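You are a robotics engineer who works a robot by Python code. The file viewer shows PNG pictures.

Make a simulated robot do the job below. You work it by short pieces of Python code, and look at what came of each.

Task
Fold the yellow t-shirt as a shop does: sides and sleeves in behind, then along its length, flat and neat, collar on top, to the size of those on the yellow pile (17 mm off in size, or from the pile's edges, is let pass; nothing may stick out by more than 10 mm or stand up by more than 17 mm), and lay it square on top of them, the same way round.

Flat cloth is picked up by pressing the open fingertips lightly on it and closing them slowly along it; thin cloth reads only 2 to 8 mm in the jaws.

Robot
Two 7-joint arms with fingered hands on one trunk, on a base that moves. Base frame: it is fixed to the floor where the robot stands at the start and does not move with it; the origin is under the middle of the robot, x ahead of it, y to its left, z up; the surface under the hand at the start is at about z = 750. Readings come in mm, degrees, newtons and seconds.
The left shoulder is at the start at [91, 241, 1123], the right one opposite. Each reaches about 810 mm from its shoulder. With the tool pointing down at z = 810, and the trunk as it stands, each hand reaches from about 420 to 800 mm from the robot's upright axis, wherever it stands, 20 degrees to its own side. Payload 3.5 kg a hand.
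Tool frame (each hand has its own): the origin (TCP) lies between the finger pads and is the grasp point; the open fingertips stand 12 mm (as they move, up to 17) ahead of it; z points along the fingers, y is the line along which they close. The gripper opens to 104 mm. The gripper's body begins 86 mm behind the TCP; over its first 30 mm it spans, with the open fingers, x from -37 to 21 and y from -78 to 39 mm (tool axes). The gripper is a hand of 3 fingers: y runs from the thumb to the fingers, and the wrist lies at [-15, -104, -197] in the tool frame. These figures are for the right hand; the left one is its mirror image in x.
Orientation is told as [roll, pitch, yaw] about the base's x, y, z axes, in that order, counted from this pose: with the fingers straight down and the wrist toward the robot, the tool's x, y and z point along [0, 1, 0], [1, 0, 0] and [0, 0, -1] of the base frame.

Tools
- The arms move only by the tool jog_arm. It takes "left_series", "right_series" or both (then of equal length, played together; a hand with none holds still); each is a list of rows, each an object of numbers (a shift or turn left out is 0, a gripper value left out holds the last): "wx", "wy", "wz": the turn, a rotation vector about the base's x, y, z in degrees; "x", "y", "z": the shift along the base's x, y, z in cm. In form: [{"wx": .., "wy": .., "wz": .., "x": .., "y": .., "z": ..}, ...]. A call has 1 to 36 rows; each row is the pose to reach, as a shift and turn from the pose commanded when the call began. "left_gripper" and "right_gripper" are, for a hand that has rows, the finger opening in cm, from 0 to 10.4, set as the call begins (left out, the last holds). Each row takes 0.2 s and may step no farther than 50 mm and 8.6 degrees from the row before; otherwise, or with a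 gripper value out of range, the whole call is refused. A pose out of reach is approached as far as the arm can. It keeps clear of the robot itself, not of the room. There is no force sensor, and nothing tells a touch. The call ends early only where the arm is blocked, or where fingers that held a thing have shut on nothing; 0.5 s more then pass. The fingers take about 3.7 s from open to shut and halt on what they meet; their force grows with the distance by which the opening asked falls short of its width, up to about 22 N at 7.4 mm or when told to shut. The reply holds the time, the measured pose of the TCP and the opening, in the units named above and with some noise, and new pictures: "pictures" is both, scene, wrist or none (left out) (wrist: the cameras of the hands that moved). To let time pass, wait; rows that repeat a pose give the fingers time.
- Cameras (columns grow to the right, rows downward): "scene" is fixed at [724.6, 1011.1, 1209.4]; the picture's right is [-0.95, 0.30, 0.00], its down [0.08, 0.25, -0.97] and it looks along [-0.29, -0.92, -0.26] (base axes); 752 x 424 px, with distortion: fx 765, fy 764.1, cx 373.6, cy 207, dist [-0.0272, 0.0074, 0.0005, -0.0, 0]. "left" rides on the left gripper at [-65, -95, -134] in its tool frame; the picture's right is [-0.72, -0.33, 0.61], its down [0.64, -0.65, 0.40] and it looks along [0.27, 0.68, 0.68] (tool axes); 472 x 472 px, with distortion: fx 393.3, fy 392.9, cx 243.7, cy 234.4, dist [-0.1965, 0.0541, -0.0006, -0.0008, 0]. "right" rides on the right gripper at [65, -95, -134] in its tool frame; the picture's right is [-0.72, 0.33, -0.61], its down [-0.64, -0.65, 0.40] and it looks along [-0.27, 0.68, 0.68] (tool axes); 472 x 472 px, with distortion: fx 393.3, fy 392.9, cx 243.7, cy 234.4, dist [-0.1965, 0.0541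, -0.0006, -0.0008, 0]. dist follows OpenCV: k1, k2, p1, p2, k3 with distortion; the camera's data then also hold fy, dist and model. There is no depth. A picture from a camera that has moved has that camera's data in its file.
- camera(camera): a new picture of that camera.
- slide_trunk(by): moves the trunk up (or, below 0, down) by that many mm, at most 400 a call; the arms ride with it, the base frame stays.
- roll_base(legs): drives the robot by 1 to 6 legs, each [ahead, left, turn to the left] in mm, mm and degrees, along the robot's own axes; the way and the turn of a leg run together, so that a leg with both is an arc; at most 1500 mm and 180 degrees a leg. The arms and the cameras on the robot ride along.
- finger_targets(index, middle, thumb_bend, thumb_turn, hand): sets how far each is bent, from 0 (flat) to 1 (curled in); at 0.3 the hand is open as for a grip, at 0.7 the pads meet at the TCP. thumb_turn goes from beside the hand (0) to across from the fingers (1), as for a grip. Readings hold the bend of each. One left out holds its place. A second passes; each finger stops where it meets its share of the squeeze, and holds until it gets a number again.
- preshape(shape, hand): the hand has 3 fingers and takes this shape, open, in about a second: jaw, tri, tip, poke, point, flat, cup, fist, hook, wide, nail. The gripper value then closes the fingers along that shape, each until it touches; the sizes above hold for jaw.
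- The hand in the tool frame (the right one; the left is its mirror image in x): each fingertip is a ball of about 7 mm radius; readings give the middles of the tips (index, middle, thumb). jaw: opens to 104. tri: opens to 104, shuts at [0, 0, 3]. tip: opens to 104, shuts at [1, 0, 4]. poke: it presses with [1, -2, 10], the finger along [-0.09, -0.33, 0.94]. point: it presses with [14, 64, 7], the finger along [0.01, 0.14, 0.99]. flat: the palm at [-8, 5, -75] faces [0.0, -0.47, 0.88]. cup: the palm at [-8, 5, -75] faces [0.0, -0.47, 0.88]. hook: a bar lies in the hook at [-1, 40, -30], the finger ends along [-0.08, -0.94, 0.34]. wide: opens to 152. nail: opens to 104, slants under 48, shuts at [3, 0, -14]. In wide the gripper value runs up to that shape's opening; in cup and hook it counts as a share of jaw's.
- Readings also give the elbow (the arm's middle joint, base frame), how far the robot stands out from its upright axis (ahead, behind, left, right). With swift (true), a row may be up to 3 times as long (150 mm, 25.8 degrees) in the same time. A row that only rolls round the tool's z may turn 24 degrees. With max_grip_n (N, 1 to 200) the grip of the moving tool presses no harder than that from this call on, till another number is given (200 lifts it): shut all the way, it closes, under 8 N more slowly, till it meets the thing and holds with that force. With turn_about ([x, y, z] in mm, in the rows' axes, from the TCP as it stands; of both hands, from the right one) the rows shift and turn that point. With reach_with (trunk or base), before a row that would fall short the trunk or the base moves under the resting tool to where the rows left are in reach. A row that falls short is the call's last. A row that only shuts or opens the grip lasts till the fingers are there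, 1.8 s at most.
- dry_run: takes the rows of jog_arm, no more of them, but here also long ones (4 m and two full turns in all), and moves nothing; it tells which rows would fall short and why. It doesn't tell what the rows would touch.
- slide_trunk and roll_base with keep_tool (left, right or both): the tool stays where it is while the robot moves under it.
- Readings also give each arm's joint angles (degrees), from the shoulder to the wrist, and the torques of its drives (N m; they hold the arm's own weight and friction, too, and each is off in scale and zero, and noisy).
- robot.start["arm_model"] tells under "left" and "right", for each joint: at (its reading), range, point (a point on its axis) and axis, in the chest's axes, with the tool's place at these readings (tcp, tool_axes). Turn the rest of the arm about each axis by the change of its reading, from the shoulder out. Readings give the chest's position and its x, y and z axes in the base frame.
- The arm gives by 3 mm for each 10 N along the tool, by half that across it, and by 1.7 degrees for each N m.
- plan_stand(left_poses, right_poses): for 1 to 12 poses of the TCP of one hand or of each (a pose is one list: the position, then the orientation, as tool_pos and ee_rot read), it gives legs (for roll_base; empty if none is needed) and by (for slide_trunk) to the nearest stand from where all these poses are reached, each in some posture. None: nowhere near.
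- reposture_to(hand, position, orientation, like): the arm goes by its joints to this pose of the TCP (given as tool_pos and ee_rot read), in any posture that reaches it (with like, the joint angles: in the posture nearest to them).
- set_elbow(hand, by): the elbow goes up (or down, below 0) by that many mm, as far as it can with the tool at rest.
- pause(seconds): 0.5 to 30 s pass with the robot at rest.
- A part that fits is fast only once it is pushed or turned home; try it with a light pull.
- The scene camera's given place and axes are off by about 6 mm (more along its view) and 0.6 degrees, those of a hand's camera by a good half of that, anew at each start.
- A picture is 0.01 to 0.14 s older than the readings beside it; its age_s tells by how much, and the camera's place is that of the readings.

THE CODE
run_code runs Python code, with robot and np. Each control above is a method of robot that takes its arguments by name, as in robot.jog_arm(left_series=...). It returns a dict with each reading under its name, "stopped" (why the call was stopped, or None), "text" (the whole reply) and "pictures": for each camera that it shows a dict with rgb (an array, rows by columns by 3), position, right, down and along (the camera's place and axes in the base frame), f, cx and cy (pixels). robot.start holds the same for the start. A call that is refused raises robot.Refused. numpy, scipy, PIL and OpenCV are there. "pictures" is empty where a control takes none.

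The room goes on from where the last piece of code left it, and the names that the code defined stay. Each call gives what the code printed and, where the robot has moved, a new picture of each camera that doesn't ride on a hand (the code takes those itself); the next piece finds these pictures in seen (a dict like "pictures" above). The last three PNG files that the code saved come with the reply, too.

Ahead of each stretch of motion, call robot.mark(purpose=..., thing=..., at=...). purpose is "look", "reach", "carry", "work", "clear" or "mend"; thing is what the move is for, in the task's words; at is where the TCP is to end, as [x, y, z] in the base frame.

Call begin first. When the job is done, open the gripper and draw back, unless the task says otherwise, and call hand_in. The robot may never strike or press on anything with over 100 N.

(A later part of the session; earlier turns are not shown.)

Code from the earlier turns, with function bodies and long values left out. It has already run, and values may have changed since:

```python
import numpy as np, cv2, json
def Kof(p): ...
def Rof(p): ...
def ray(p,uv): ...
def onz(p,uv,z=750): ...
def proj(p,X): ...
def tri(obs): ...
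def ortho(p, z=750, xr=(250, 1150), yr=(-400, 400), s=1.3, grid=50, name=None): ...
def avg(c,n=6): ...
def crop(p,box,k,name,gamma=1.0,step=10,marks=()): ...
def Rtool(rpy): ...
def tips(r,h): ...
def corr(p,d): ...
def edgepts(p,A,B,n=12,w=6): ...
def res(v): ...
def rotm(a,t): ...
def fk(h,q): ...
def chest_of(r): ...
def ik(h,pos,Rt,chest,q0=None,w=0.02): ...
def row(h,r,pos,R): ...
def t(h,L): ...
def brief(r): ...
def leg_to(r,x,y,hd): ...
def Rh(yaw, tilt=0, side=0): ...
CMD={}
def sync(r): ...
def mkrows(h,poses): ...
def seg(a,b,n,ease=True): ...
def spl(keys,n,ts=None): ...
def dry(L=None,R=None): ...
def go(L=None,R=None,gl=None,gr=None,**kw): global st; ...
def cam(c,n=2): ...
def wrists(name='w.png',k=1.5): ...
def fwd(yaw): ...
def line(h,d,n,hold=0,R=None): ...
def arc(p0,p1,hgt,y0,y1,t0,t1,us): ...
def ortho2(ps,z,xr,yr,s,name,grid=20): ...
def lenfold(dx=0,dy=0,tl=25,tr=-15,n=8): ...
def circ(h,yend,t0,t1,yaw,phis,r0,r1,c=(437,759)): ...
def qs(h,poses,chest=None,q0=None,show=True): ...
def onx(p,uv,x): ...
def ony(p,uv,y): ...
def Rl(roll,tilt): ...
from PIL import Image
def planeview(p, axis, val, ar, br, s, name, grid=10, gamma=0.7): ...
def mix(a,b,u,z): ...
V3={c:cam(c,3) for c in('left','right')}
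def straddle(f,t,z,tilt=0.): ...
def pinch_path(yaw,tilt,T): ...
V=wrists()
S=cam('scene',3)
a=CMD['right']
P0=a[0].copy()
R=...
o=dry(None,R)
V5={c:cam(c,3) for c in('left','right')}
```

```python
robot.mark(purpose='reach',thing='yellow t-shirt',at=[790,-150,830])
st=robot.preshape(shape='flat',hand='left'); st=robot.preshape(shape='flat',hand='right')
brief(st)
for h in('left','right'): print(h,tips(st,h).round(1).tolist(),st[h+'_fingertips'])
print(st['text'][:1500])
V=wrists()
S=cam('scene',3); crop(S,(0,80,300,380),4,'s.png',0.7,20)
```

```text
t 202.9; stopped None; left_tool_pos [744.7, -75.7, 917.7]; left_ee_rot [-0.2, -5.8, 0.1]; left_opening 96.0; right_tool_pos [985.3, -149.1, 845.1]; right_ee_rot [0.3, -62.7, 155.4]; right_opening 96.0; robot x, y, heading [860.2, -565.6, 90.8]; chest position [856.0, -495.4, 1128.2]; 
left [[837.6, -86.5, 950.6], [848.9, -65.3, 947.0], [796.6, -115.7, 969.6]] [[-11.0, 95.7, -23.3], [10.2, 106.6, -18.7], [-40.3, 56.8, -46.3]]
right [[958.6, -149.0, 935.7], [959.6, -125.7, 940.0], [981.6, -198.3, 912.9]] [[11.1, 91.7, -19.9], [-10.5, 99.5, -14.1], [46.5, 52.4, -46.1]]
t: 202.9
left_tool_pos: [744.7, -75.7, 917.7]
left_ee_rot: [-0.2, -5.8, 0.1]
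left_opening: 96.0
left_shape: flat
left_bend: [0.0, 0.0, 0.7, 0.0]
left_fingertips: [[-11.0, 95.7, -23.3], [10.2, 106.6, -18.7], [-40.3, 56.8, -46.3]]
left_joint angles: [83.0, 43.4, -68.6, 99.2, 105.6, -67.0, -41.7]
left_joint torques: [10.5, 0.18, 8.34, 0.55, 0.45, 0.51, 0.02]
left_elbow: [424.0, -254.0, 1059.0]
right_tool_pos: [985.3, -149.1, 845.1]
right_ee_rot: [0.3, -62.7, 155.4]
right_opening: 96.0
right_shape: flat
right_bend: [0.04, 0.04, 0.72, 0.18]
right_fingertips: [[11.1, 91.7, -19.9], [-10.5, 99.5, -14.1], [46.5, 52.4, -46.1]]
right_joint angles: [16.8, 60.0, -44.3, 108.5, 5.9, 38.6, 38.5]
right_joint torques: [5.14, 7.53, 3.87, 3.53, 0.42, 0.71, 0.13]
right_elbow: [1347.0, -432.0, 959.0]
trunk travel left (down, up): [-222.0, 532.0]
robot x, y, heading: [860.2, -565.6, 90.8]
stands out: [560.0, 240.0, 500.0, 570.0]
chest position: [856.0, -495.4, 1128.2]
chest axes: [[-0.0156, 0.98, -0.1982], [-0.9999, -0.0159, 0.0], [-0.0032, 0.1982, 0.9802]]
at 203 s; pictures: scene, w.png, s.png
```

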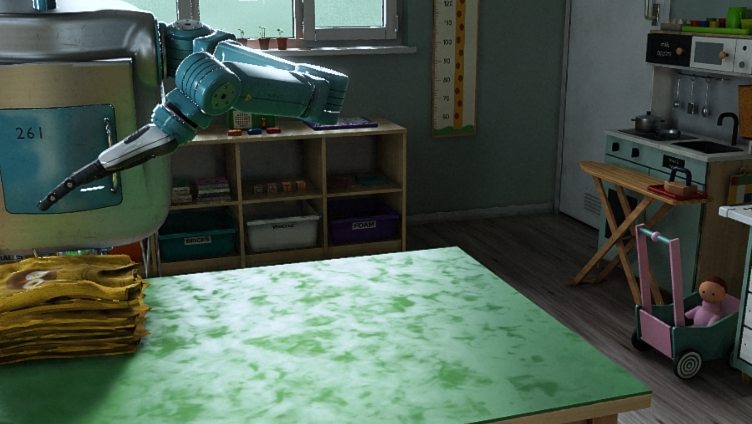

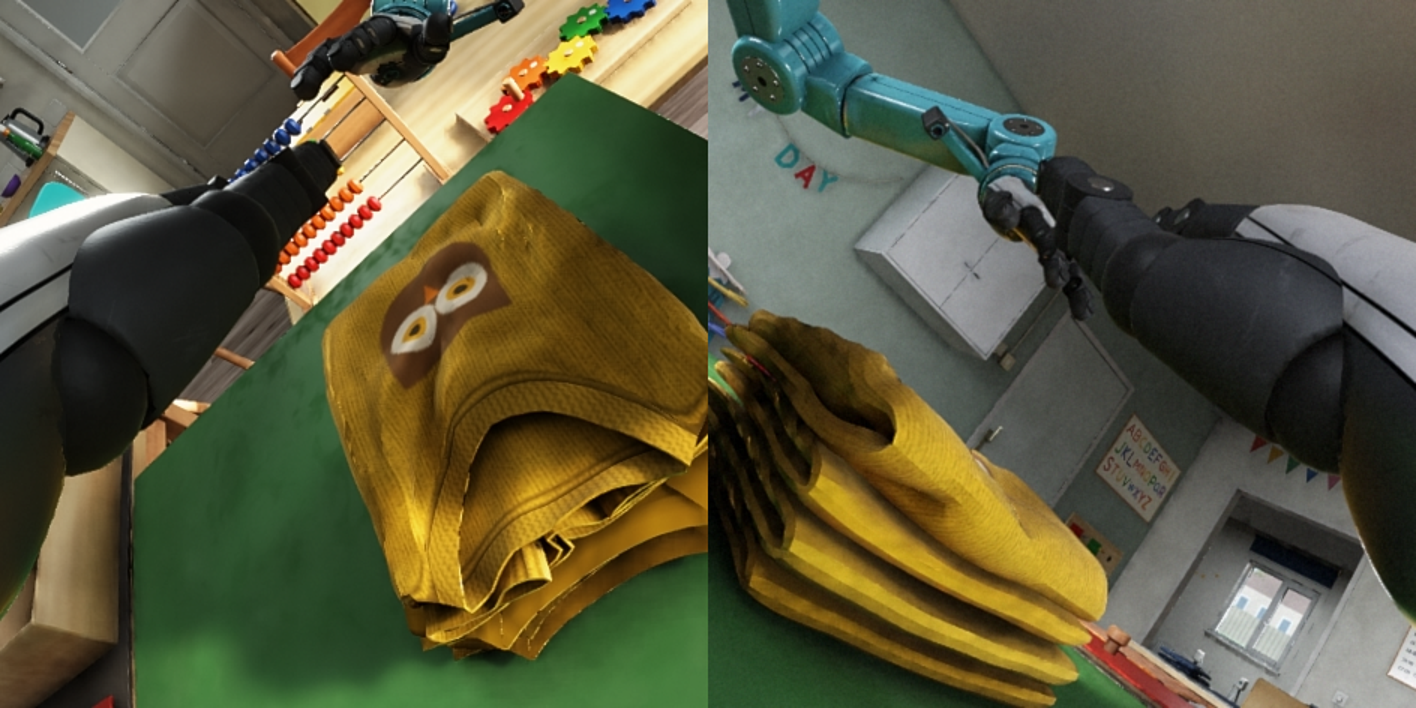

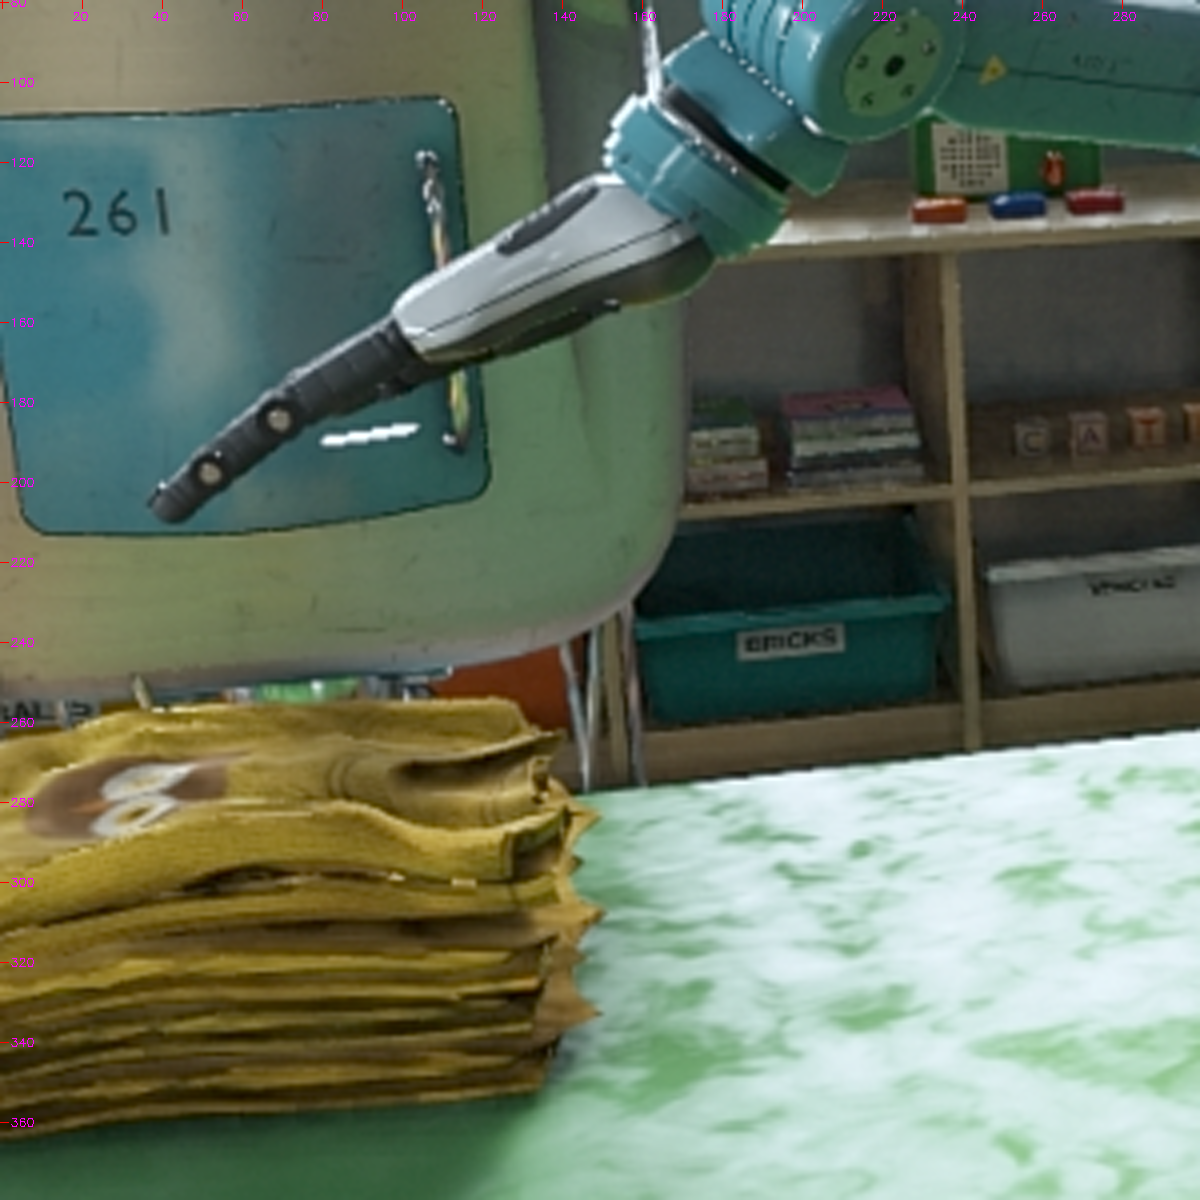

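```python
Pt=np.array(st['left_tool_pos']); Rt=Rtool(st['left_ee_rot'])
pts=[(43,210),(54,201),(72,188.5),(88,180),(105,171),(122,167),(140,160),(155,156),(168,153),(178,144),(190,140),(205,127)]
for uv in pts:
    X=ony(S,uv,-68); t=Rt.T@(X-Pt)
    print(uv,t.round(1),[ (round(float(t[1]*np.cos(np.radians(a))+t[2]*np.sin(np.radians(a)))),round(float(t[1]*np.sin(np.radians(a))-t[2]*np.cos(np.radians(a))),1)) for a in (26,29,32)])
print('tip check',Rt.T@(ony(S,(42,205),-65.3)-Pt))
for n,t in (('index',[-11,95.7,-23.3]),('middle',[10.2,106.6,-18.7]),('thumb',[-40.3,56.8,-46.3]),('palm',[8,5,-75]),('cam',[-65,-95,-134]),('wrist',[15,-104,-197])):
    print(n,[ (round(float(t[1]*np.cos(np.radians(a))+t[2]*np.sin(np.radians(a)))),round(float(t[1]*np.sin(np.radians(a))-t[2]*np.cos(np.radians(a))),1)) for a in (26,29,32)])
```

```text
(43, 210) [  7.5 106.1 -12.1] [(90, 57.4), (87, 62.0), (84, 66.5)]
(54, 201) [  7.5  92.3 -24.9] [(72, 62.8), (69, 66.5), (65, 70.0)]
(72, 188.5) [  7.4  69.5 -42.8] [(44, 68.9), (40, 71.1), (36, 73.1)]
(88, 180) [  7.4  49.2 -55.2] [(20, 71.1), (16, 72.1), (12, 72.8)]
(105, 171) [  7.4  27.5 -68.3] [(-5, 73.5), (-9, 73.1), (-13, 72.5)]
(122, 167) [  7.4   5.5 -74.6] [(-28, 69.5), (-31, 67.9), (-35, 66.2)]
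(140, 160) [  7.4 -17.9 -85.2] [(-53, 68.7), (-57, 65.9), (-60, 62.8)]
(155, 156) [  7.5 -37.6 -91.6] [(-74, 65.8), (-77, 61.8), (-80, 57.7)]
(168, 153) [  7.5 -54.9 -96.4] [(-92, 62.6), (-95, 57.7), (-98, 52.7)]
(178, 144) [   7.5  -67.9 -109.6] [(-109, 68.8), (-113, 63.0), (-116, 57.0)]
(190, 140) [   7.5  -83.9 -115.9] [(-126, 67.4), (-130, 60.7), (-133, 53.9)]
(205, 127) [   7.4 -103.6 -135.1] [(-152, 76.1), (-156, 68.0), (-159, 59.7)]
tip check [ 10.14866655 107.09334545 -19.74741878]
index [(76, 62.9), (72, 66.8), (69, 70.5)]
middle [(88, 63.5), (84, 68.0), (80, 72.3)]
thumb [(31, 66.5), (27, 68.0), (24, 69.4)]
palm [(-28, 69.6), (-32, 68.0), (-36, 66.3)]
cam [(-144, 78.8), (-148, 71.1), (-152, 63.3)]
wrist [(-180, 131.5), (-186, 121.9), (-193, 112.0)]
at 203 s; pictures: none, as the robot has not moved
```

```python
aL=CMD['left']; aR=CMD['right']
FL=Rh(0,27); FR=Rh(180,27)
hL=(np.array([843,-164,812.]),FL); hR=(np.array([842,-31,812.]),FR)
cL=(np.array([843,-161,760.]),FL); cR=(np.array([842,-27,760.]),FR)
L=spl([aL,(np.array([755,-155,865.]),Rh(0,17)),hL,cL],18,ts=[0,6,12.5,18])
R=spl([aR,(np.array([975,-45,845.]),Rh(171,44)),hR,cR],18,ts=[0,6,12.5,18])
def handpts(h,p):
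    s=1 if h=='right' else -1
    T_=np.array([[11*s,96,-23],[-10*s,107,-19],[44*s,56,-46],[0,60,-55],[-8*s,5,-85],[-8*s,-55,-110],[65*s,-95,-134]])
    return p[0]+T_@p[1].T
print([round(float(np.min(np.linalg.norm(handpts('left',l)[:,None]-handpts('right',r)[None],axis=-1)))) for l,r in zip(L,R)])
print([round(float(handpts('left',l)[:,2].min())) for l in L],[round(float(handpts('right',l)[:,2].min())) for l in R])
o=dry(L,R)
```

```text
[112, 102, 98, 102, 111, 119, 117, 90, 73, 86, 83, 82, 83, 84, 84, 84, 84, 83]
[944, 940, 935, 929, 923, 917, 911, 904, 897, 891, 883, 876, 866, 856, 847, 838, 831, 824] [827, 834, 842, 850, 860, 870, 879, 884, 887, 888, 887, 876, 868, 859, 849, 840, 832, 824]
every row is in reach
left fingertips at the last pose, as now bent (base frame): [[918.0, -172.0, 825.0], [929.0, -150.0, 825.0], [872.0, -201.0, 828.0]]
right fingertips at the last pose, as now bent (base frame): [[769.0, -38.0, 819.0], [760.0, -16.0, 818.0], [815.0, -73.0, 825.0]]
at 203 s; pictures: scene
```

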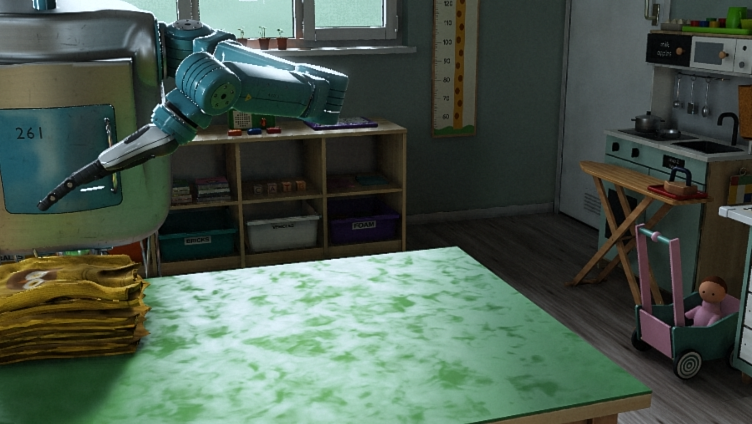

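```python
robot.mark(purpose='work',thing='yellow t-shirt',at=[843,-161,760])
go(L,R)
print(st['left_joint torques'],st['right_joint torques'])
V=wrists()
S=cam('scene',3); crop(S,(0,200,220,400),5,'s.png',0.7,20)
```

```text
t 207.1; stopped None; left_tool_pos [843.5, -161.4, 759.7]; left_ee_rot [-0.1, -26.9, 0.3]; left_opening 96.0; right_tool_pos [842.4, -27.3, 760.6]; right_ee_rot [-0.2, -27.1, -179.8]; right_opening 96.0; robot x, y, heading [860.2, -565.6, 90.8]; chest position [856.0, -495.5, 1128.1]; 
  left err [ 0.5 -0.4 -0.3] tips [[918.4, -172.0, 823.8], [930.1, -150.7, 824.6], [873.4, -201.5, 826.8]] tool [[-11.0, 95.7, -23.3], [10.2, 106.6, -18.7], [-40.3, 56.8, -46.3]] q [51.8, 39.4, -70.9, 101.9, 105.0, -36.4, -63.5]
  right err [ 0.4 -0.3  0.6] tips [[767.9, -38.2, 826.6], [756.9, -16.8, 827.2], [813.5, -68.6, 828.2]] tool [[10.6, 96.4, -24.8], [-10.9, 106.4, -20.3], [41.0, 56.6, -47.1]] q [73.1, 23.8, -87.6, 64.5, -38.0, 42.5, 89.4]
[8.48, 0.95, 6.45, 2.92, 0.36, 0.44, 0.14] [13.02, 0.92, 4.44, 1.63, 0.49, 0.03, 0.05]
at 207 s; pictures: scene, w.png, s.png
```

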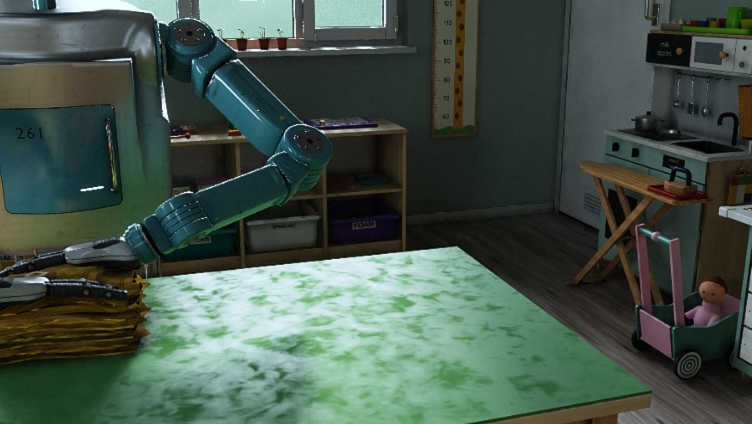

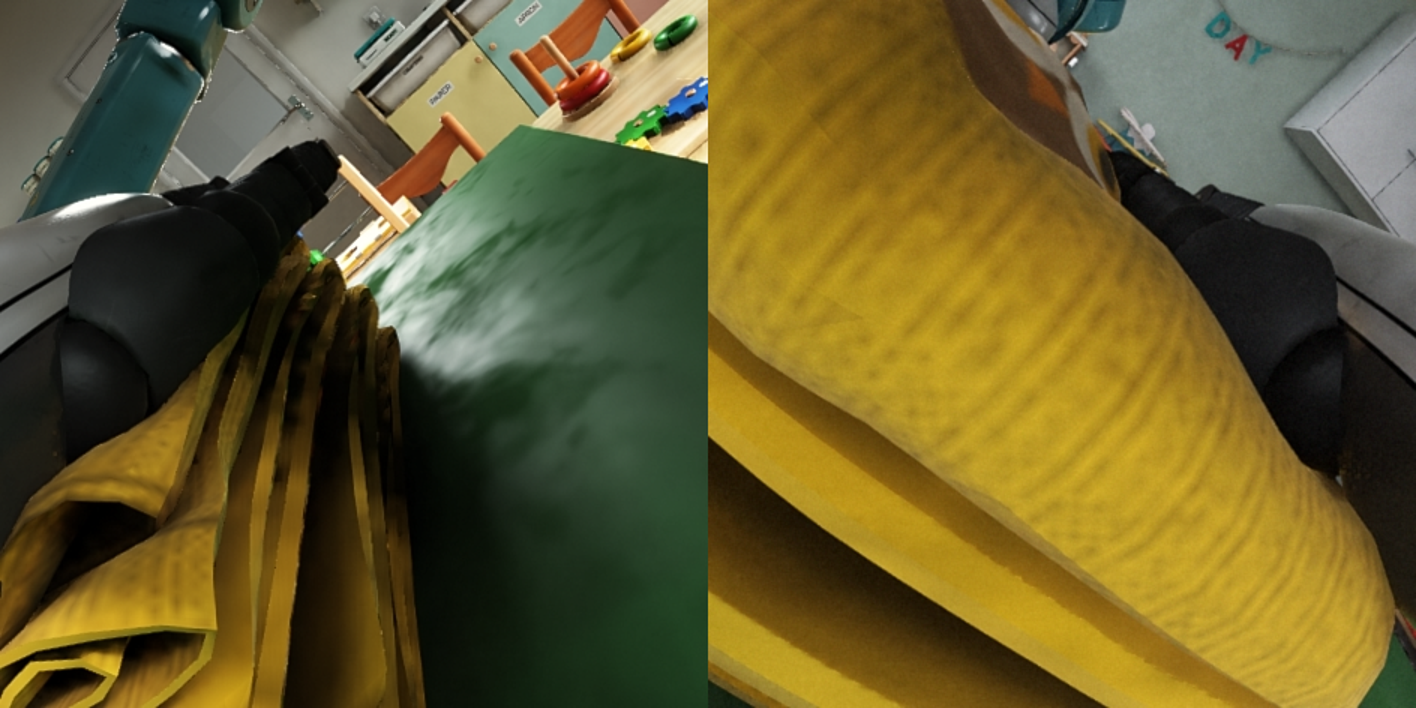

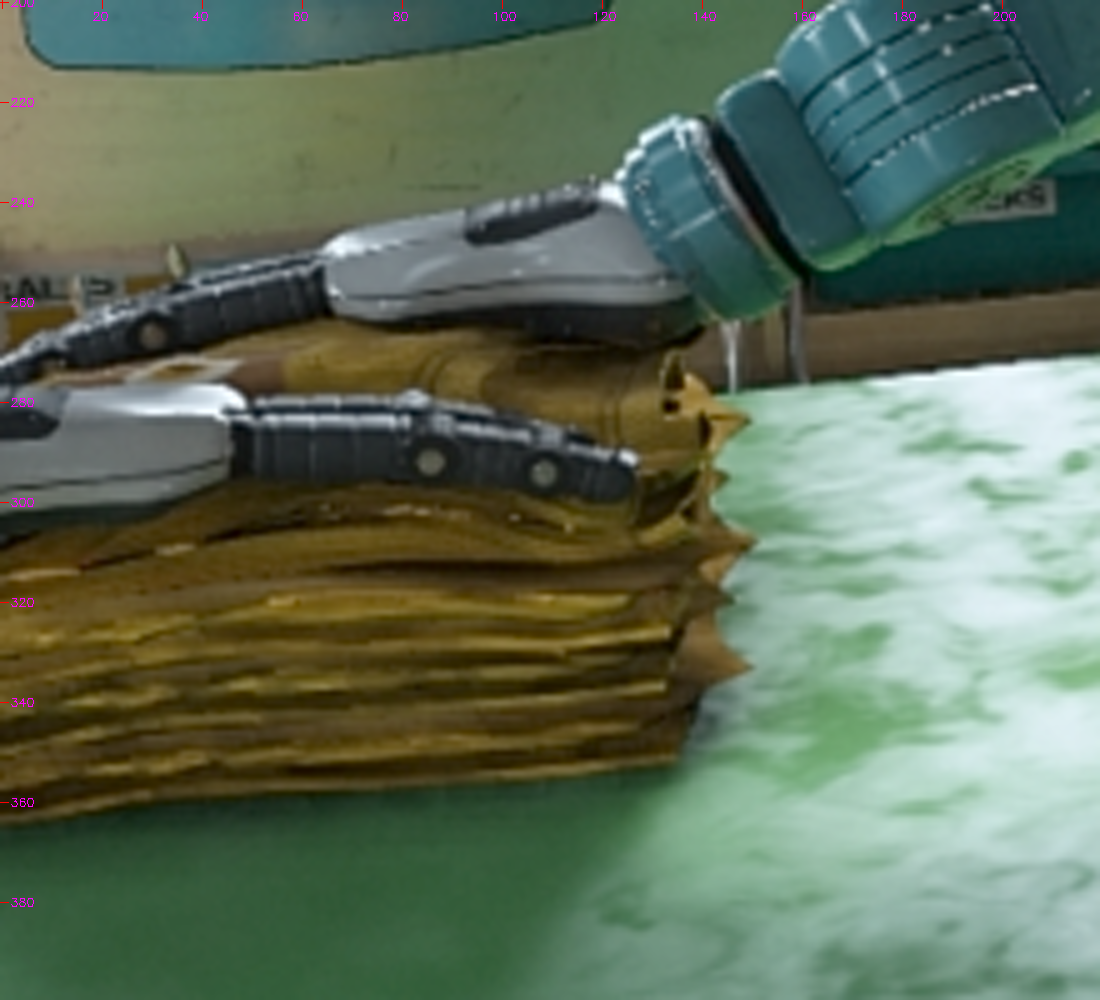

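```python
tq0={h:np.array(st[h+'_joint torques']) for h in('left','right')}
go(line('left',[0,0.5,-16],4,hold=1),line('right',[0,1,-16],4,hold=1))
for h in('left','right'): print(h,(np.array(st[h+'_joint torques'])-tq0[h]).round(2))
V=wrists()
S=cam('scene',3); crop(S,(0,200,220,400),5,'s.png',0.7,20)
```

```text
t 208.8; stopped None; left_tool_pos [843.0, -161.0, 744.1]; left_ee_rot [-0.1, -26.8, 0.3]; left_opening 96.0; right_tool_pos [842.0, -26.5, 745.4]; right_ee_rot [-0.1, -27.2, -179.8]; right_opening 0.0; robot x, y, heading [860.2, -565.6, 90.8]; chest position [856.0, -495.6, 1128.1]; 
  left err [ 0.  -0.5  0.1] tips [[917.2, -171.4, 809.4], [929.7, -150.3, 808.8], [873.0, -201.1, 811.1]] tool [[-10.8, 95.6, -24.9], [10.2, 106.6, -18.7], [-40.3, 56.8, -46.3]] q [50.0, 38.3, -70.4, 99.3, 105.9, -36.6, -66.9]
  right err [ 0.  -0.5  1.4] tips [[768.1, -39.2, 809.8], [756.6, -15.9, 812.1], [814.2, -68.1, 812.7]] tool [[12.4, 95.2, -23.5], [-10.9, 106.4, -20.3], [41.4, 55.6, -47.2]] q [71.3, 22.1, -86.7, 60.7, -37.5, 43.9, 86.6]
left [-0.47 -0.03 -0.41 -0.3  -0.01 -0.29 -0.11]
right [-0.84  0.32 -0.65 -0.36 -0.29 -0.13 -0.07]
at 210 s; pictures: scene, w.png, s.png
```

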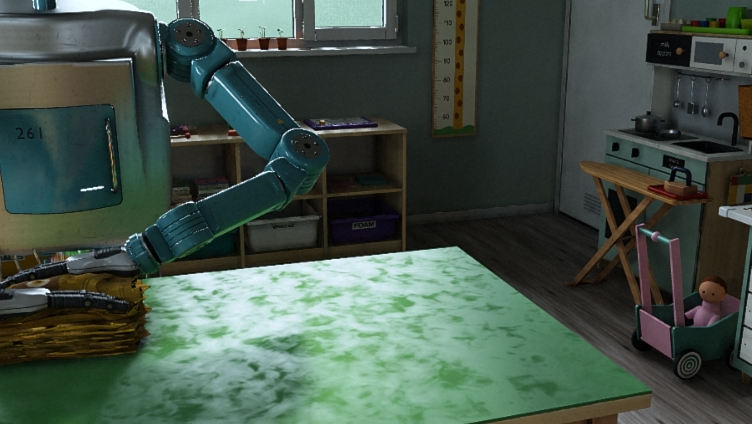

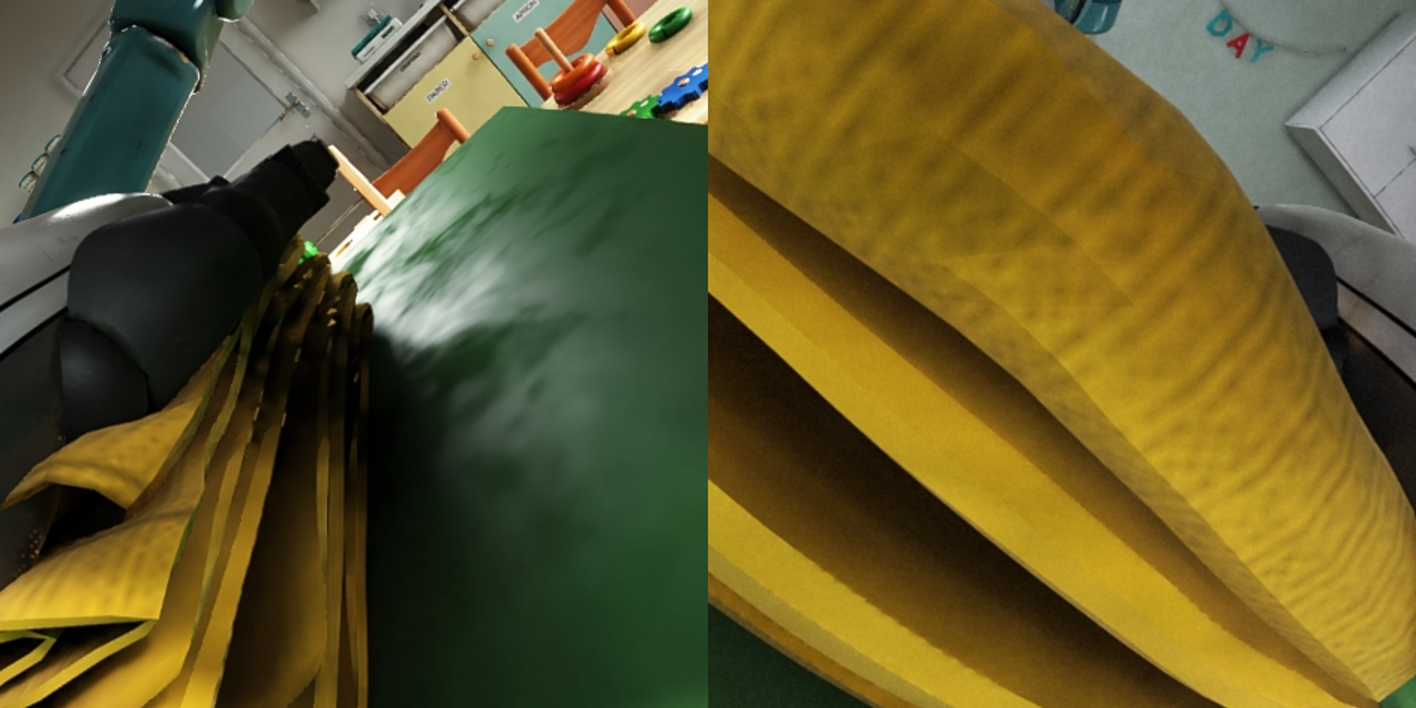

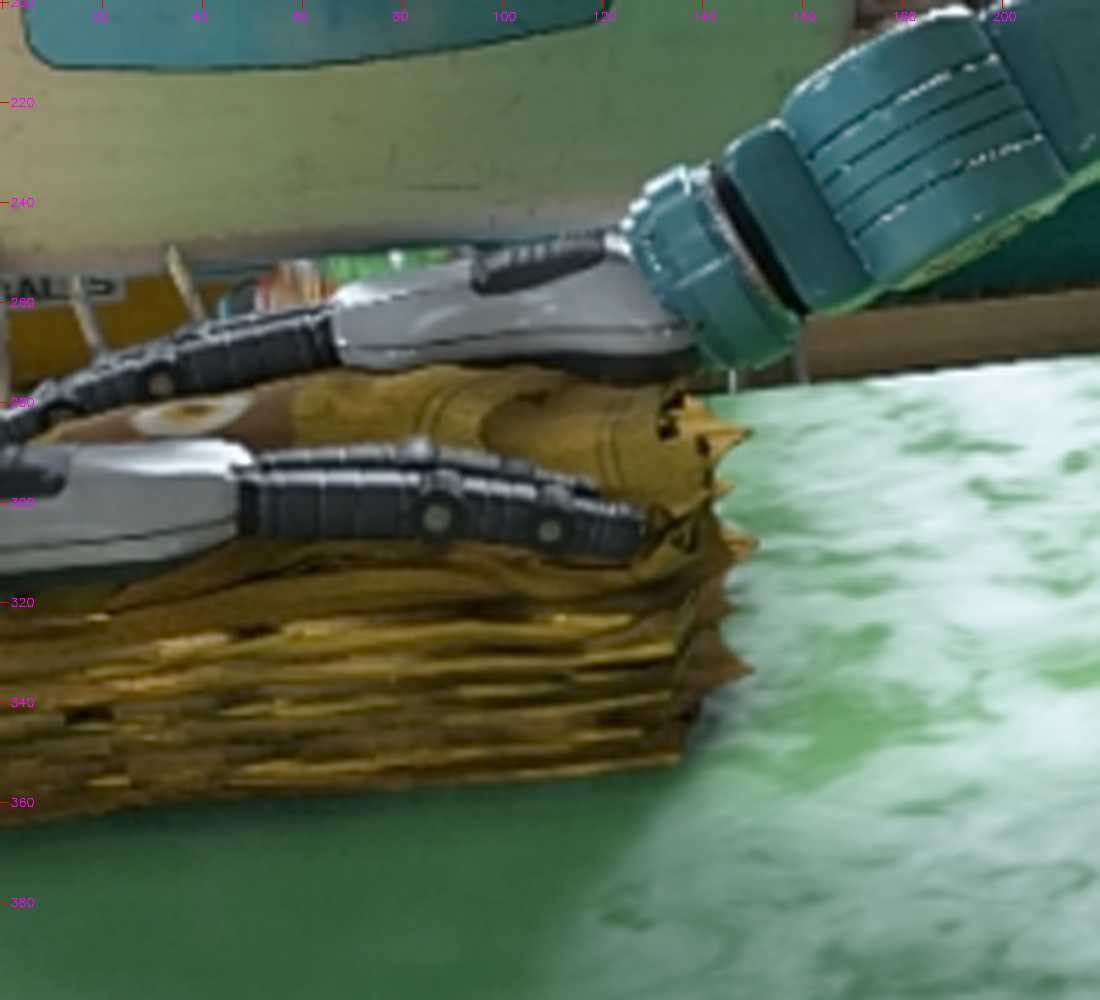

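```python
go(line('left',[0,0,-10],3,hold=1),line('right',[0,0,-9],3,hold=1))
for h in('left','right'): print(h,(np.array(st[h+'_joint torques'])-tq0[h]).round(2))
V=wrists()
S=cam('scene',3); crop(S,(0,200,220,400),5,'s.png',0.7,20)
```

```text
t 211.6; stopped None; left_tool_pos [843.0, -161.1, 734.6]; left_ee_rot [-0.1, -26.8, 0.3]; left_opening 0.0; right_tool_pos [843.0, -25.7, 737.5]; right_ee_rot [-0.2, -27.2, -179.9]; right_opening 0.0; robot x, y, heading [860.2, -565.6, 90.8]; chest position [856.0, -495.8, 1128.1]; 
  left err [ 0.  -0.6  0.6] tips [[918.2, -172.6, 800.4], [929.4, -149.4, 800.5], [873.1, -199.9, 803.6]] tool [[-11.9, 96.7, -24.8], [11.2, 106.9, -19.9], [-39.0, 57.8, -48.0]] q [48.8, 37.6, -70.0, 97.6, 106.6, -36.9, -69.1]
  right err [1.  0.3 2.5] tips [[768.0, -37.9, 802.3], [757.6, -15.0, 804.2], [814.1, -66.3, 805.1]] tool [[12.0, 96.4, -23.4], [-10.9, 106.4, -20.3], [40.4, 56.7, -47.0]] q [70.4, 21.3, -86.3, 58.7, -37.2, 44.5, 85.1]
left [-1.35 -0.12 -0.9  -0.68 -0.14 -0.36 -0.14]
right [-1.1   0.05 -1.56 -1.02 -0.56 -0.08 -0.08]
at 213 s; pictures: scene, w.png, s.png
```

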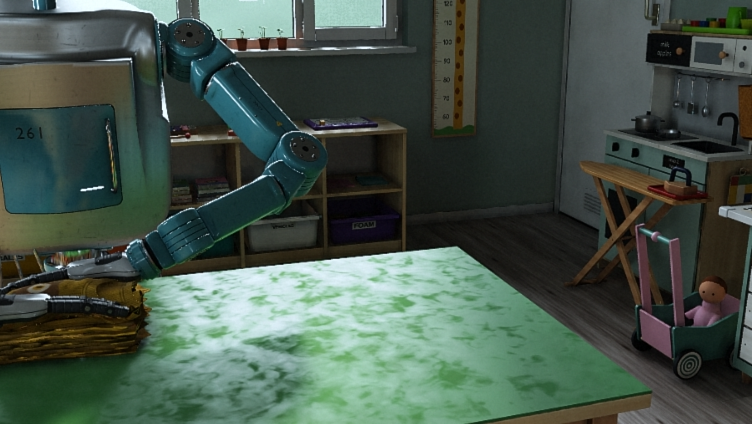

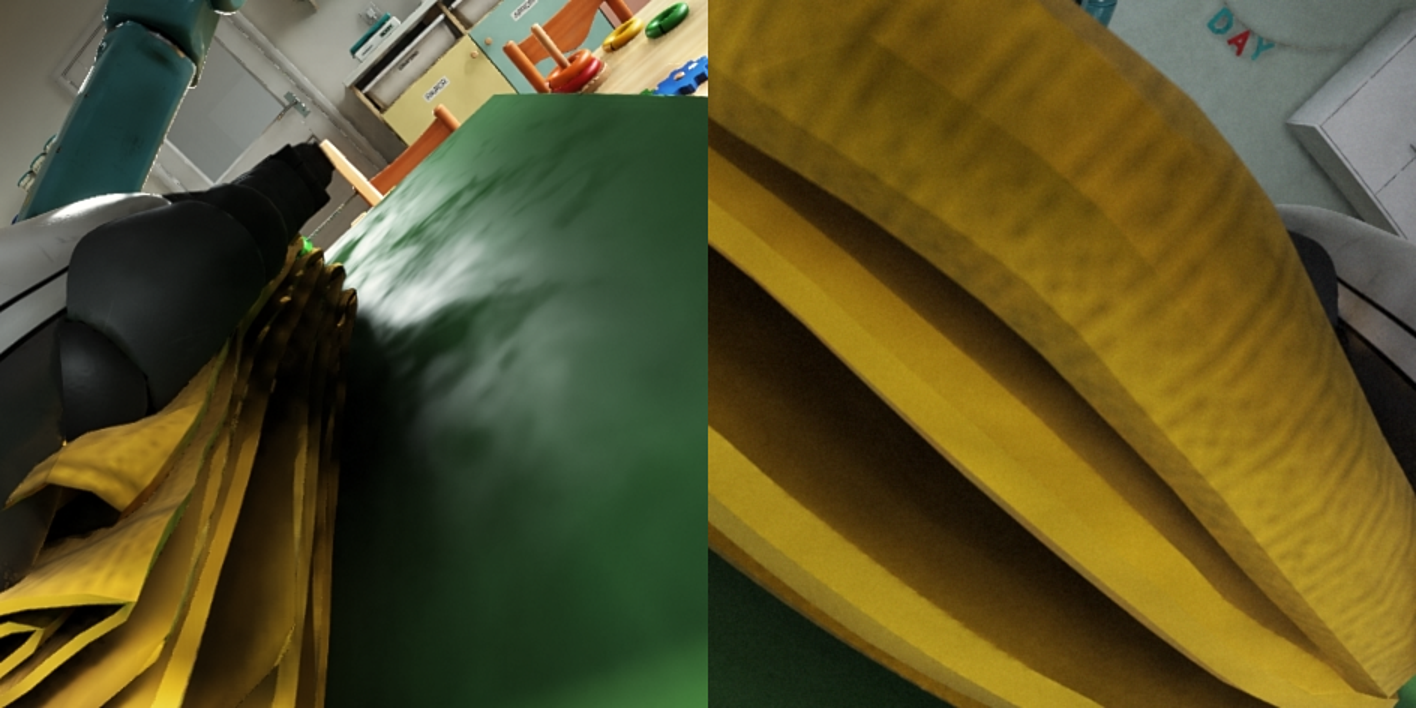

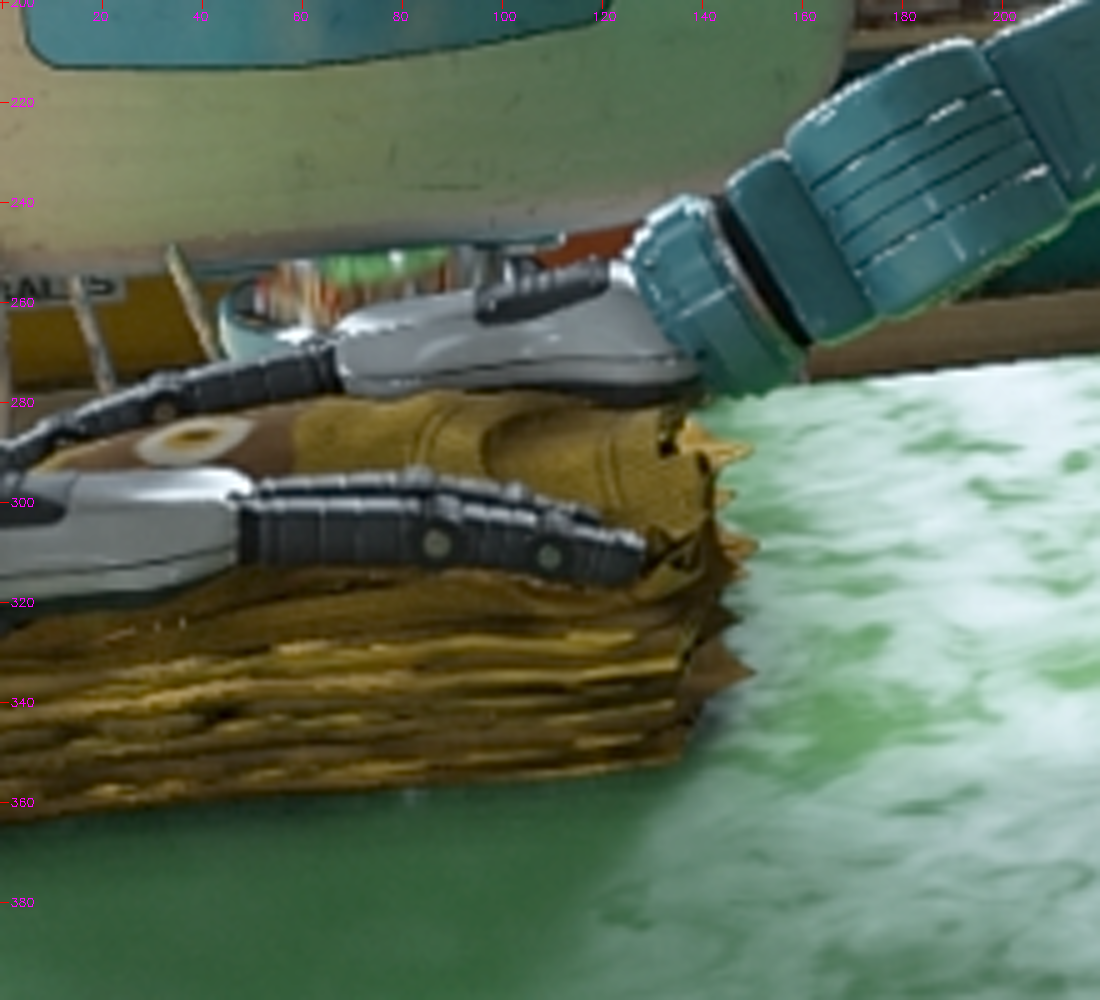

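```python
aL=CMD['left']; aR=CMD['right']
robot.mark(purpose='clear',thing='yellow t-shirt',at=[780,-120,835])
L=spl([aL,(np.array([843,-160.5,795.]),FL),(np.array([815,-145,825.]),FL),(np.array([765,-115,835.]),FL)],10,ts=[0,4.5,7,10])
R=spl([aR,(np.array([842,-26,795.]),FR),(np.array([880,-26,825.]),FR),(np.array([960,-30,835.]),FR)],10,ts=[0,4.5,7,10])
print([round(float(np.min(np.linalg.norm(handpts('left',l)[:,None]-handpts('right',r)[None],axis=-1)))) for l,r in zip(L,R)])
o=dry(L,R)
if 'every row' in o['text']: go(L,R)
V6={c:cam(c,3) for c in('left','right')}
Image.fromarray(np.hstack([V6['left']['rgb'],V6['right']['rgb']]).astype(np.uint8)).resize((1416,708),Image.BICUBIC).save('w.png')
S=cam('scene',3); planeview(S,'y',0,(920,700),(740,890),6,'s.png')
ortho2([V6['left'],V6['right']],825,(700,980),(-200,40),3.0,'a.png')
```

```text
[83, 83, 83, 83, 83, 85, 74, 52, 59, 72]
every row is in reach
left fingertips at the last pose, as now bent (base frame): [[840.0, -127.0, 901.0], [851.0, -104.0, 900.0], [795.0, -151.0, 904.0]]
right fingertips at the last pose, as now bent (base frame): [[886.0, -42.0, 900.0], [874.0, -20.0, 900.0], [930.0, -66.0, 903.0]]
t 215.3; stopped None; left_tool_pos [764.3, -115.2, 834.5]; left_ee_rot [-0.2, -26.9, 0.4]; left_opening 0.0; right_tool_pos [960.5, -30.0, 834.6]; right_ee_rot [-0.2, -27.1, -179.8]; right_opening 0.0; robot x, y, heading [860.2, -565.6, 90.8]; chest position [855.8, -495.5, 1128.8]; 
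  left err [-0.7 -0.2 -0.5] tips [[839.4, -126.5, 900.4], [849.1, -103.4, 900.2], [794.2, -154.7, 902.1]] tool [[-11.9, 96.7, -24.8], [11.1, 105.4, -20.2], [-39.9, 57.0, -46.7]] q [58.0, 48.6, -62.3, 101.1, 118.3, -49.5, -67.6]
  right err [ 0.5  0.  -0.4] tips [[885.4, -42.3, 899.3], [875.1, -19.7, 900.0], [931.1, -71.4, 902.0]] tool [[12.0, 96.4, -23.4], [-10.7, 105.8, -19.3], [41.1, 57.0, -46.7]] q [79.3, 43.6, -85.8, 78.0, -35.6, 51.4, 92.1]
at 215 s; pictures: scene, w.png, s.png, a.png
```

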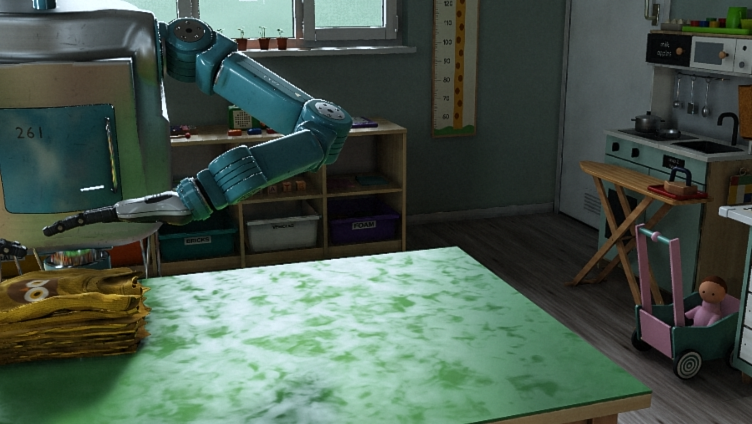

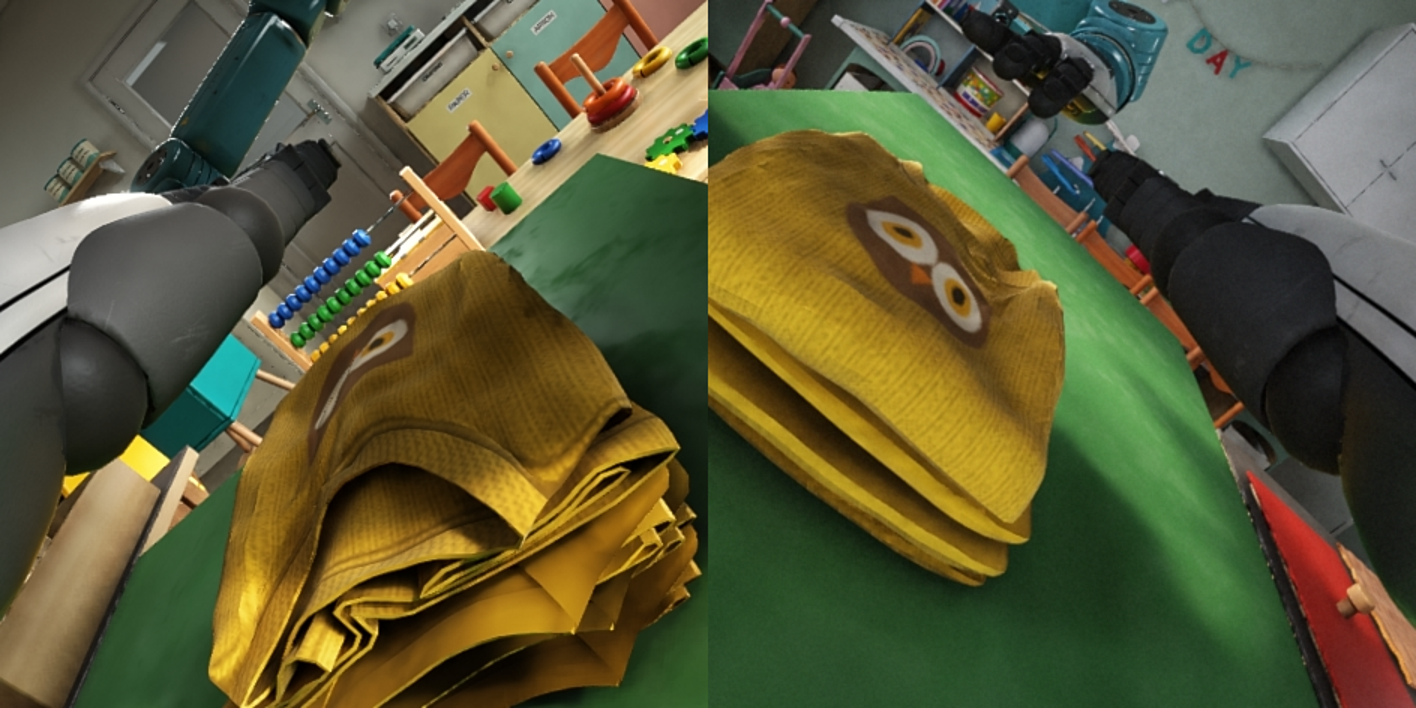

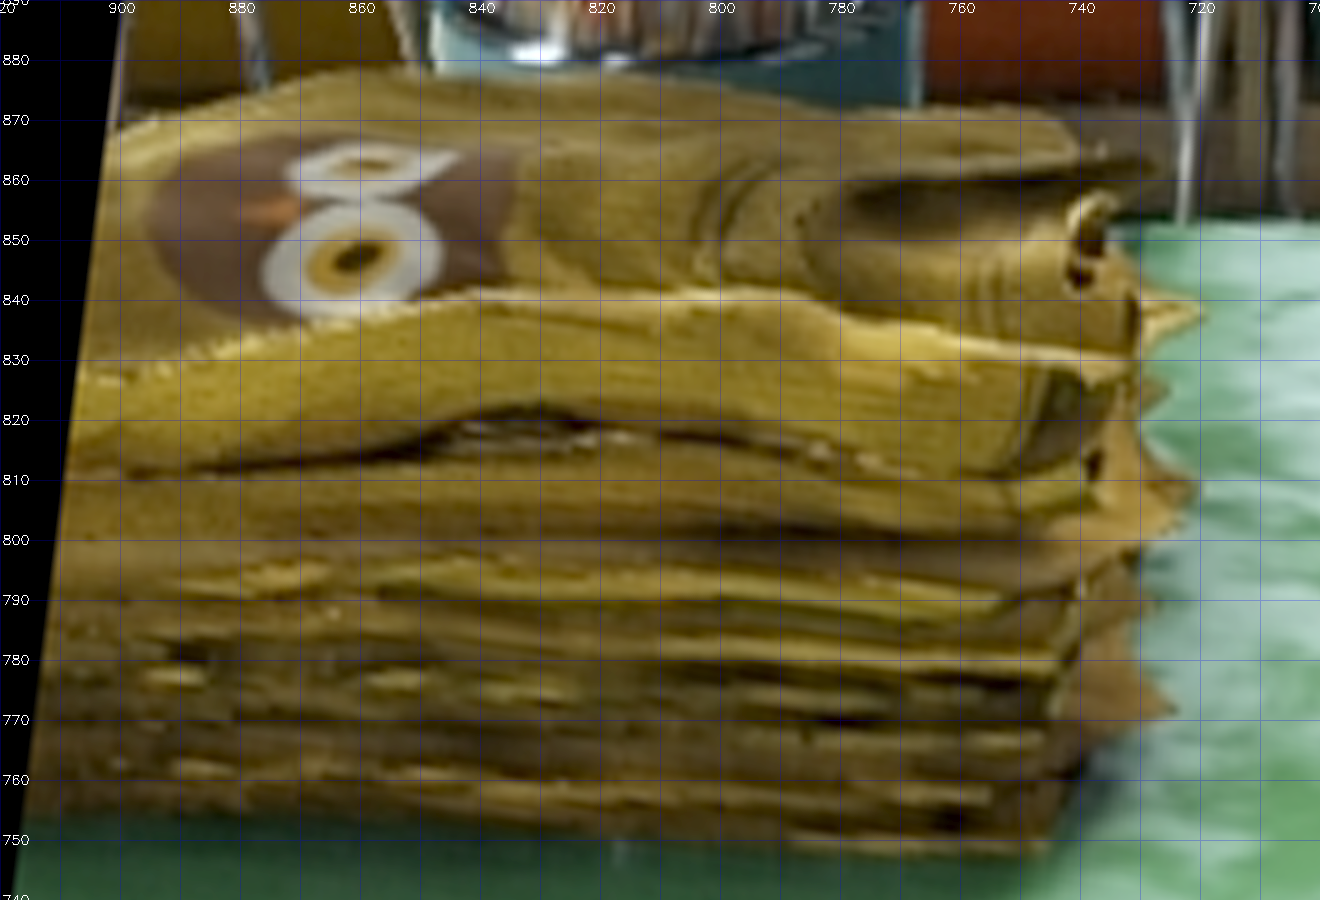

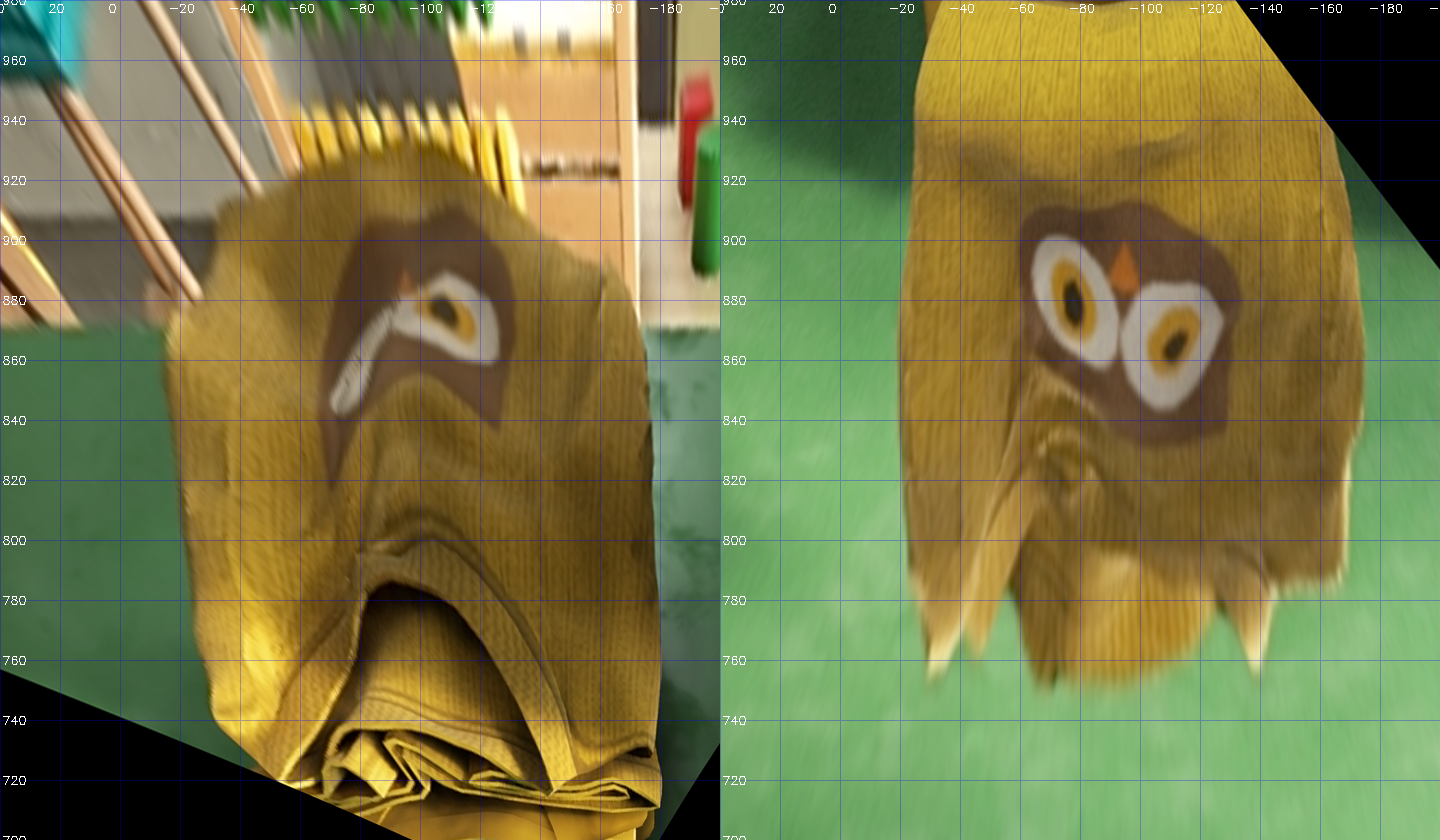

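```python
print(V6['left']['position'],V6['right']['position'])
planeview(V6['left'],'x',733,(20,-200),(745,870),6,'a.png')
crop(V6['left'],(130,150,472,472),3.5,'b.png',0.65,20)
crop(V6['right'],(0,70,260,400),3.5,'c.png',0.7,20)
```

```text
[ 626.09301687 -177.822759    907.14099582] [1104.05540243  -92.82120063  911.54140943]
at 215 s; pictures: a.png, b.png, c.png
```

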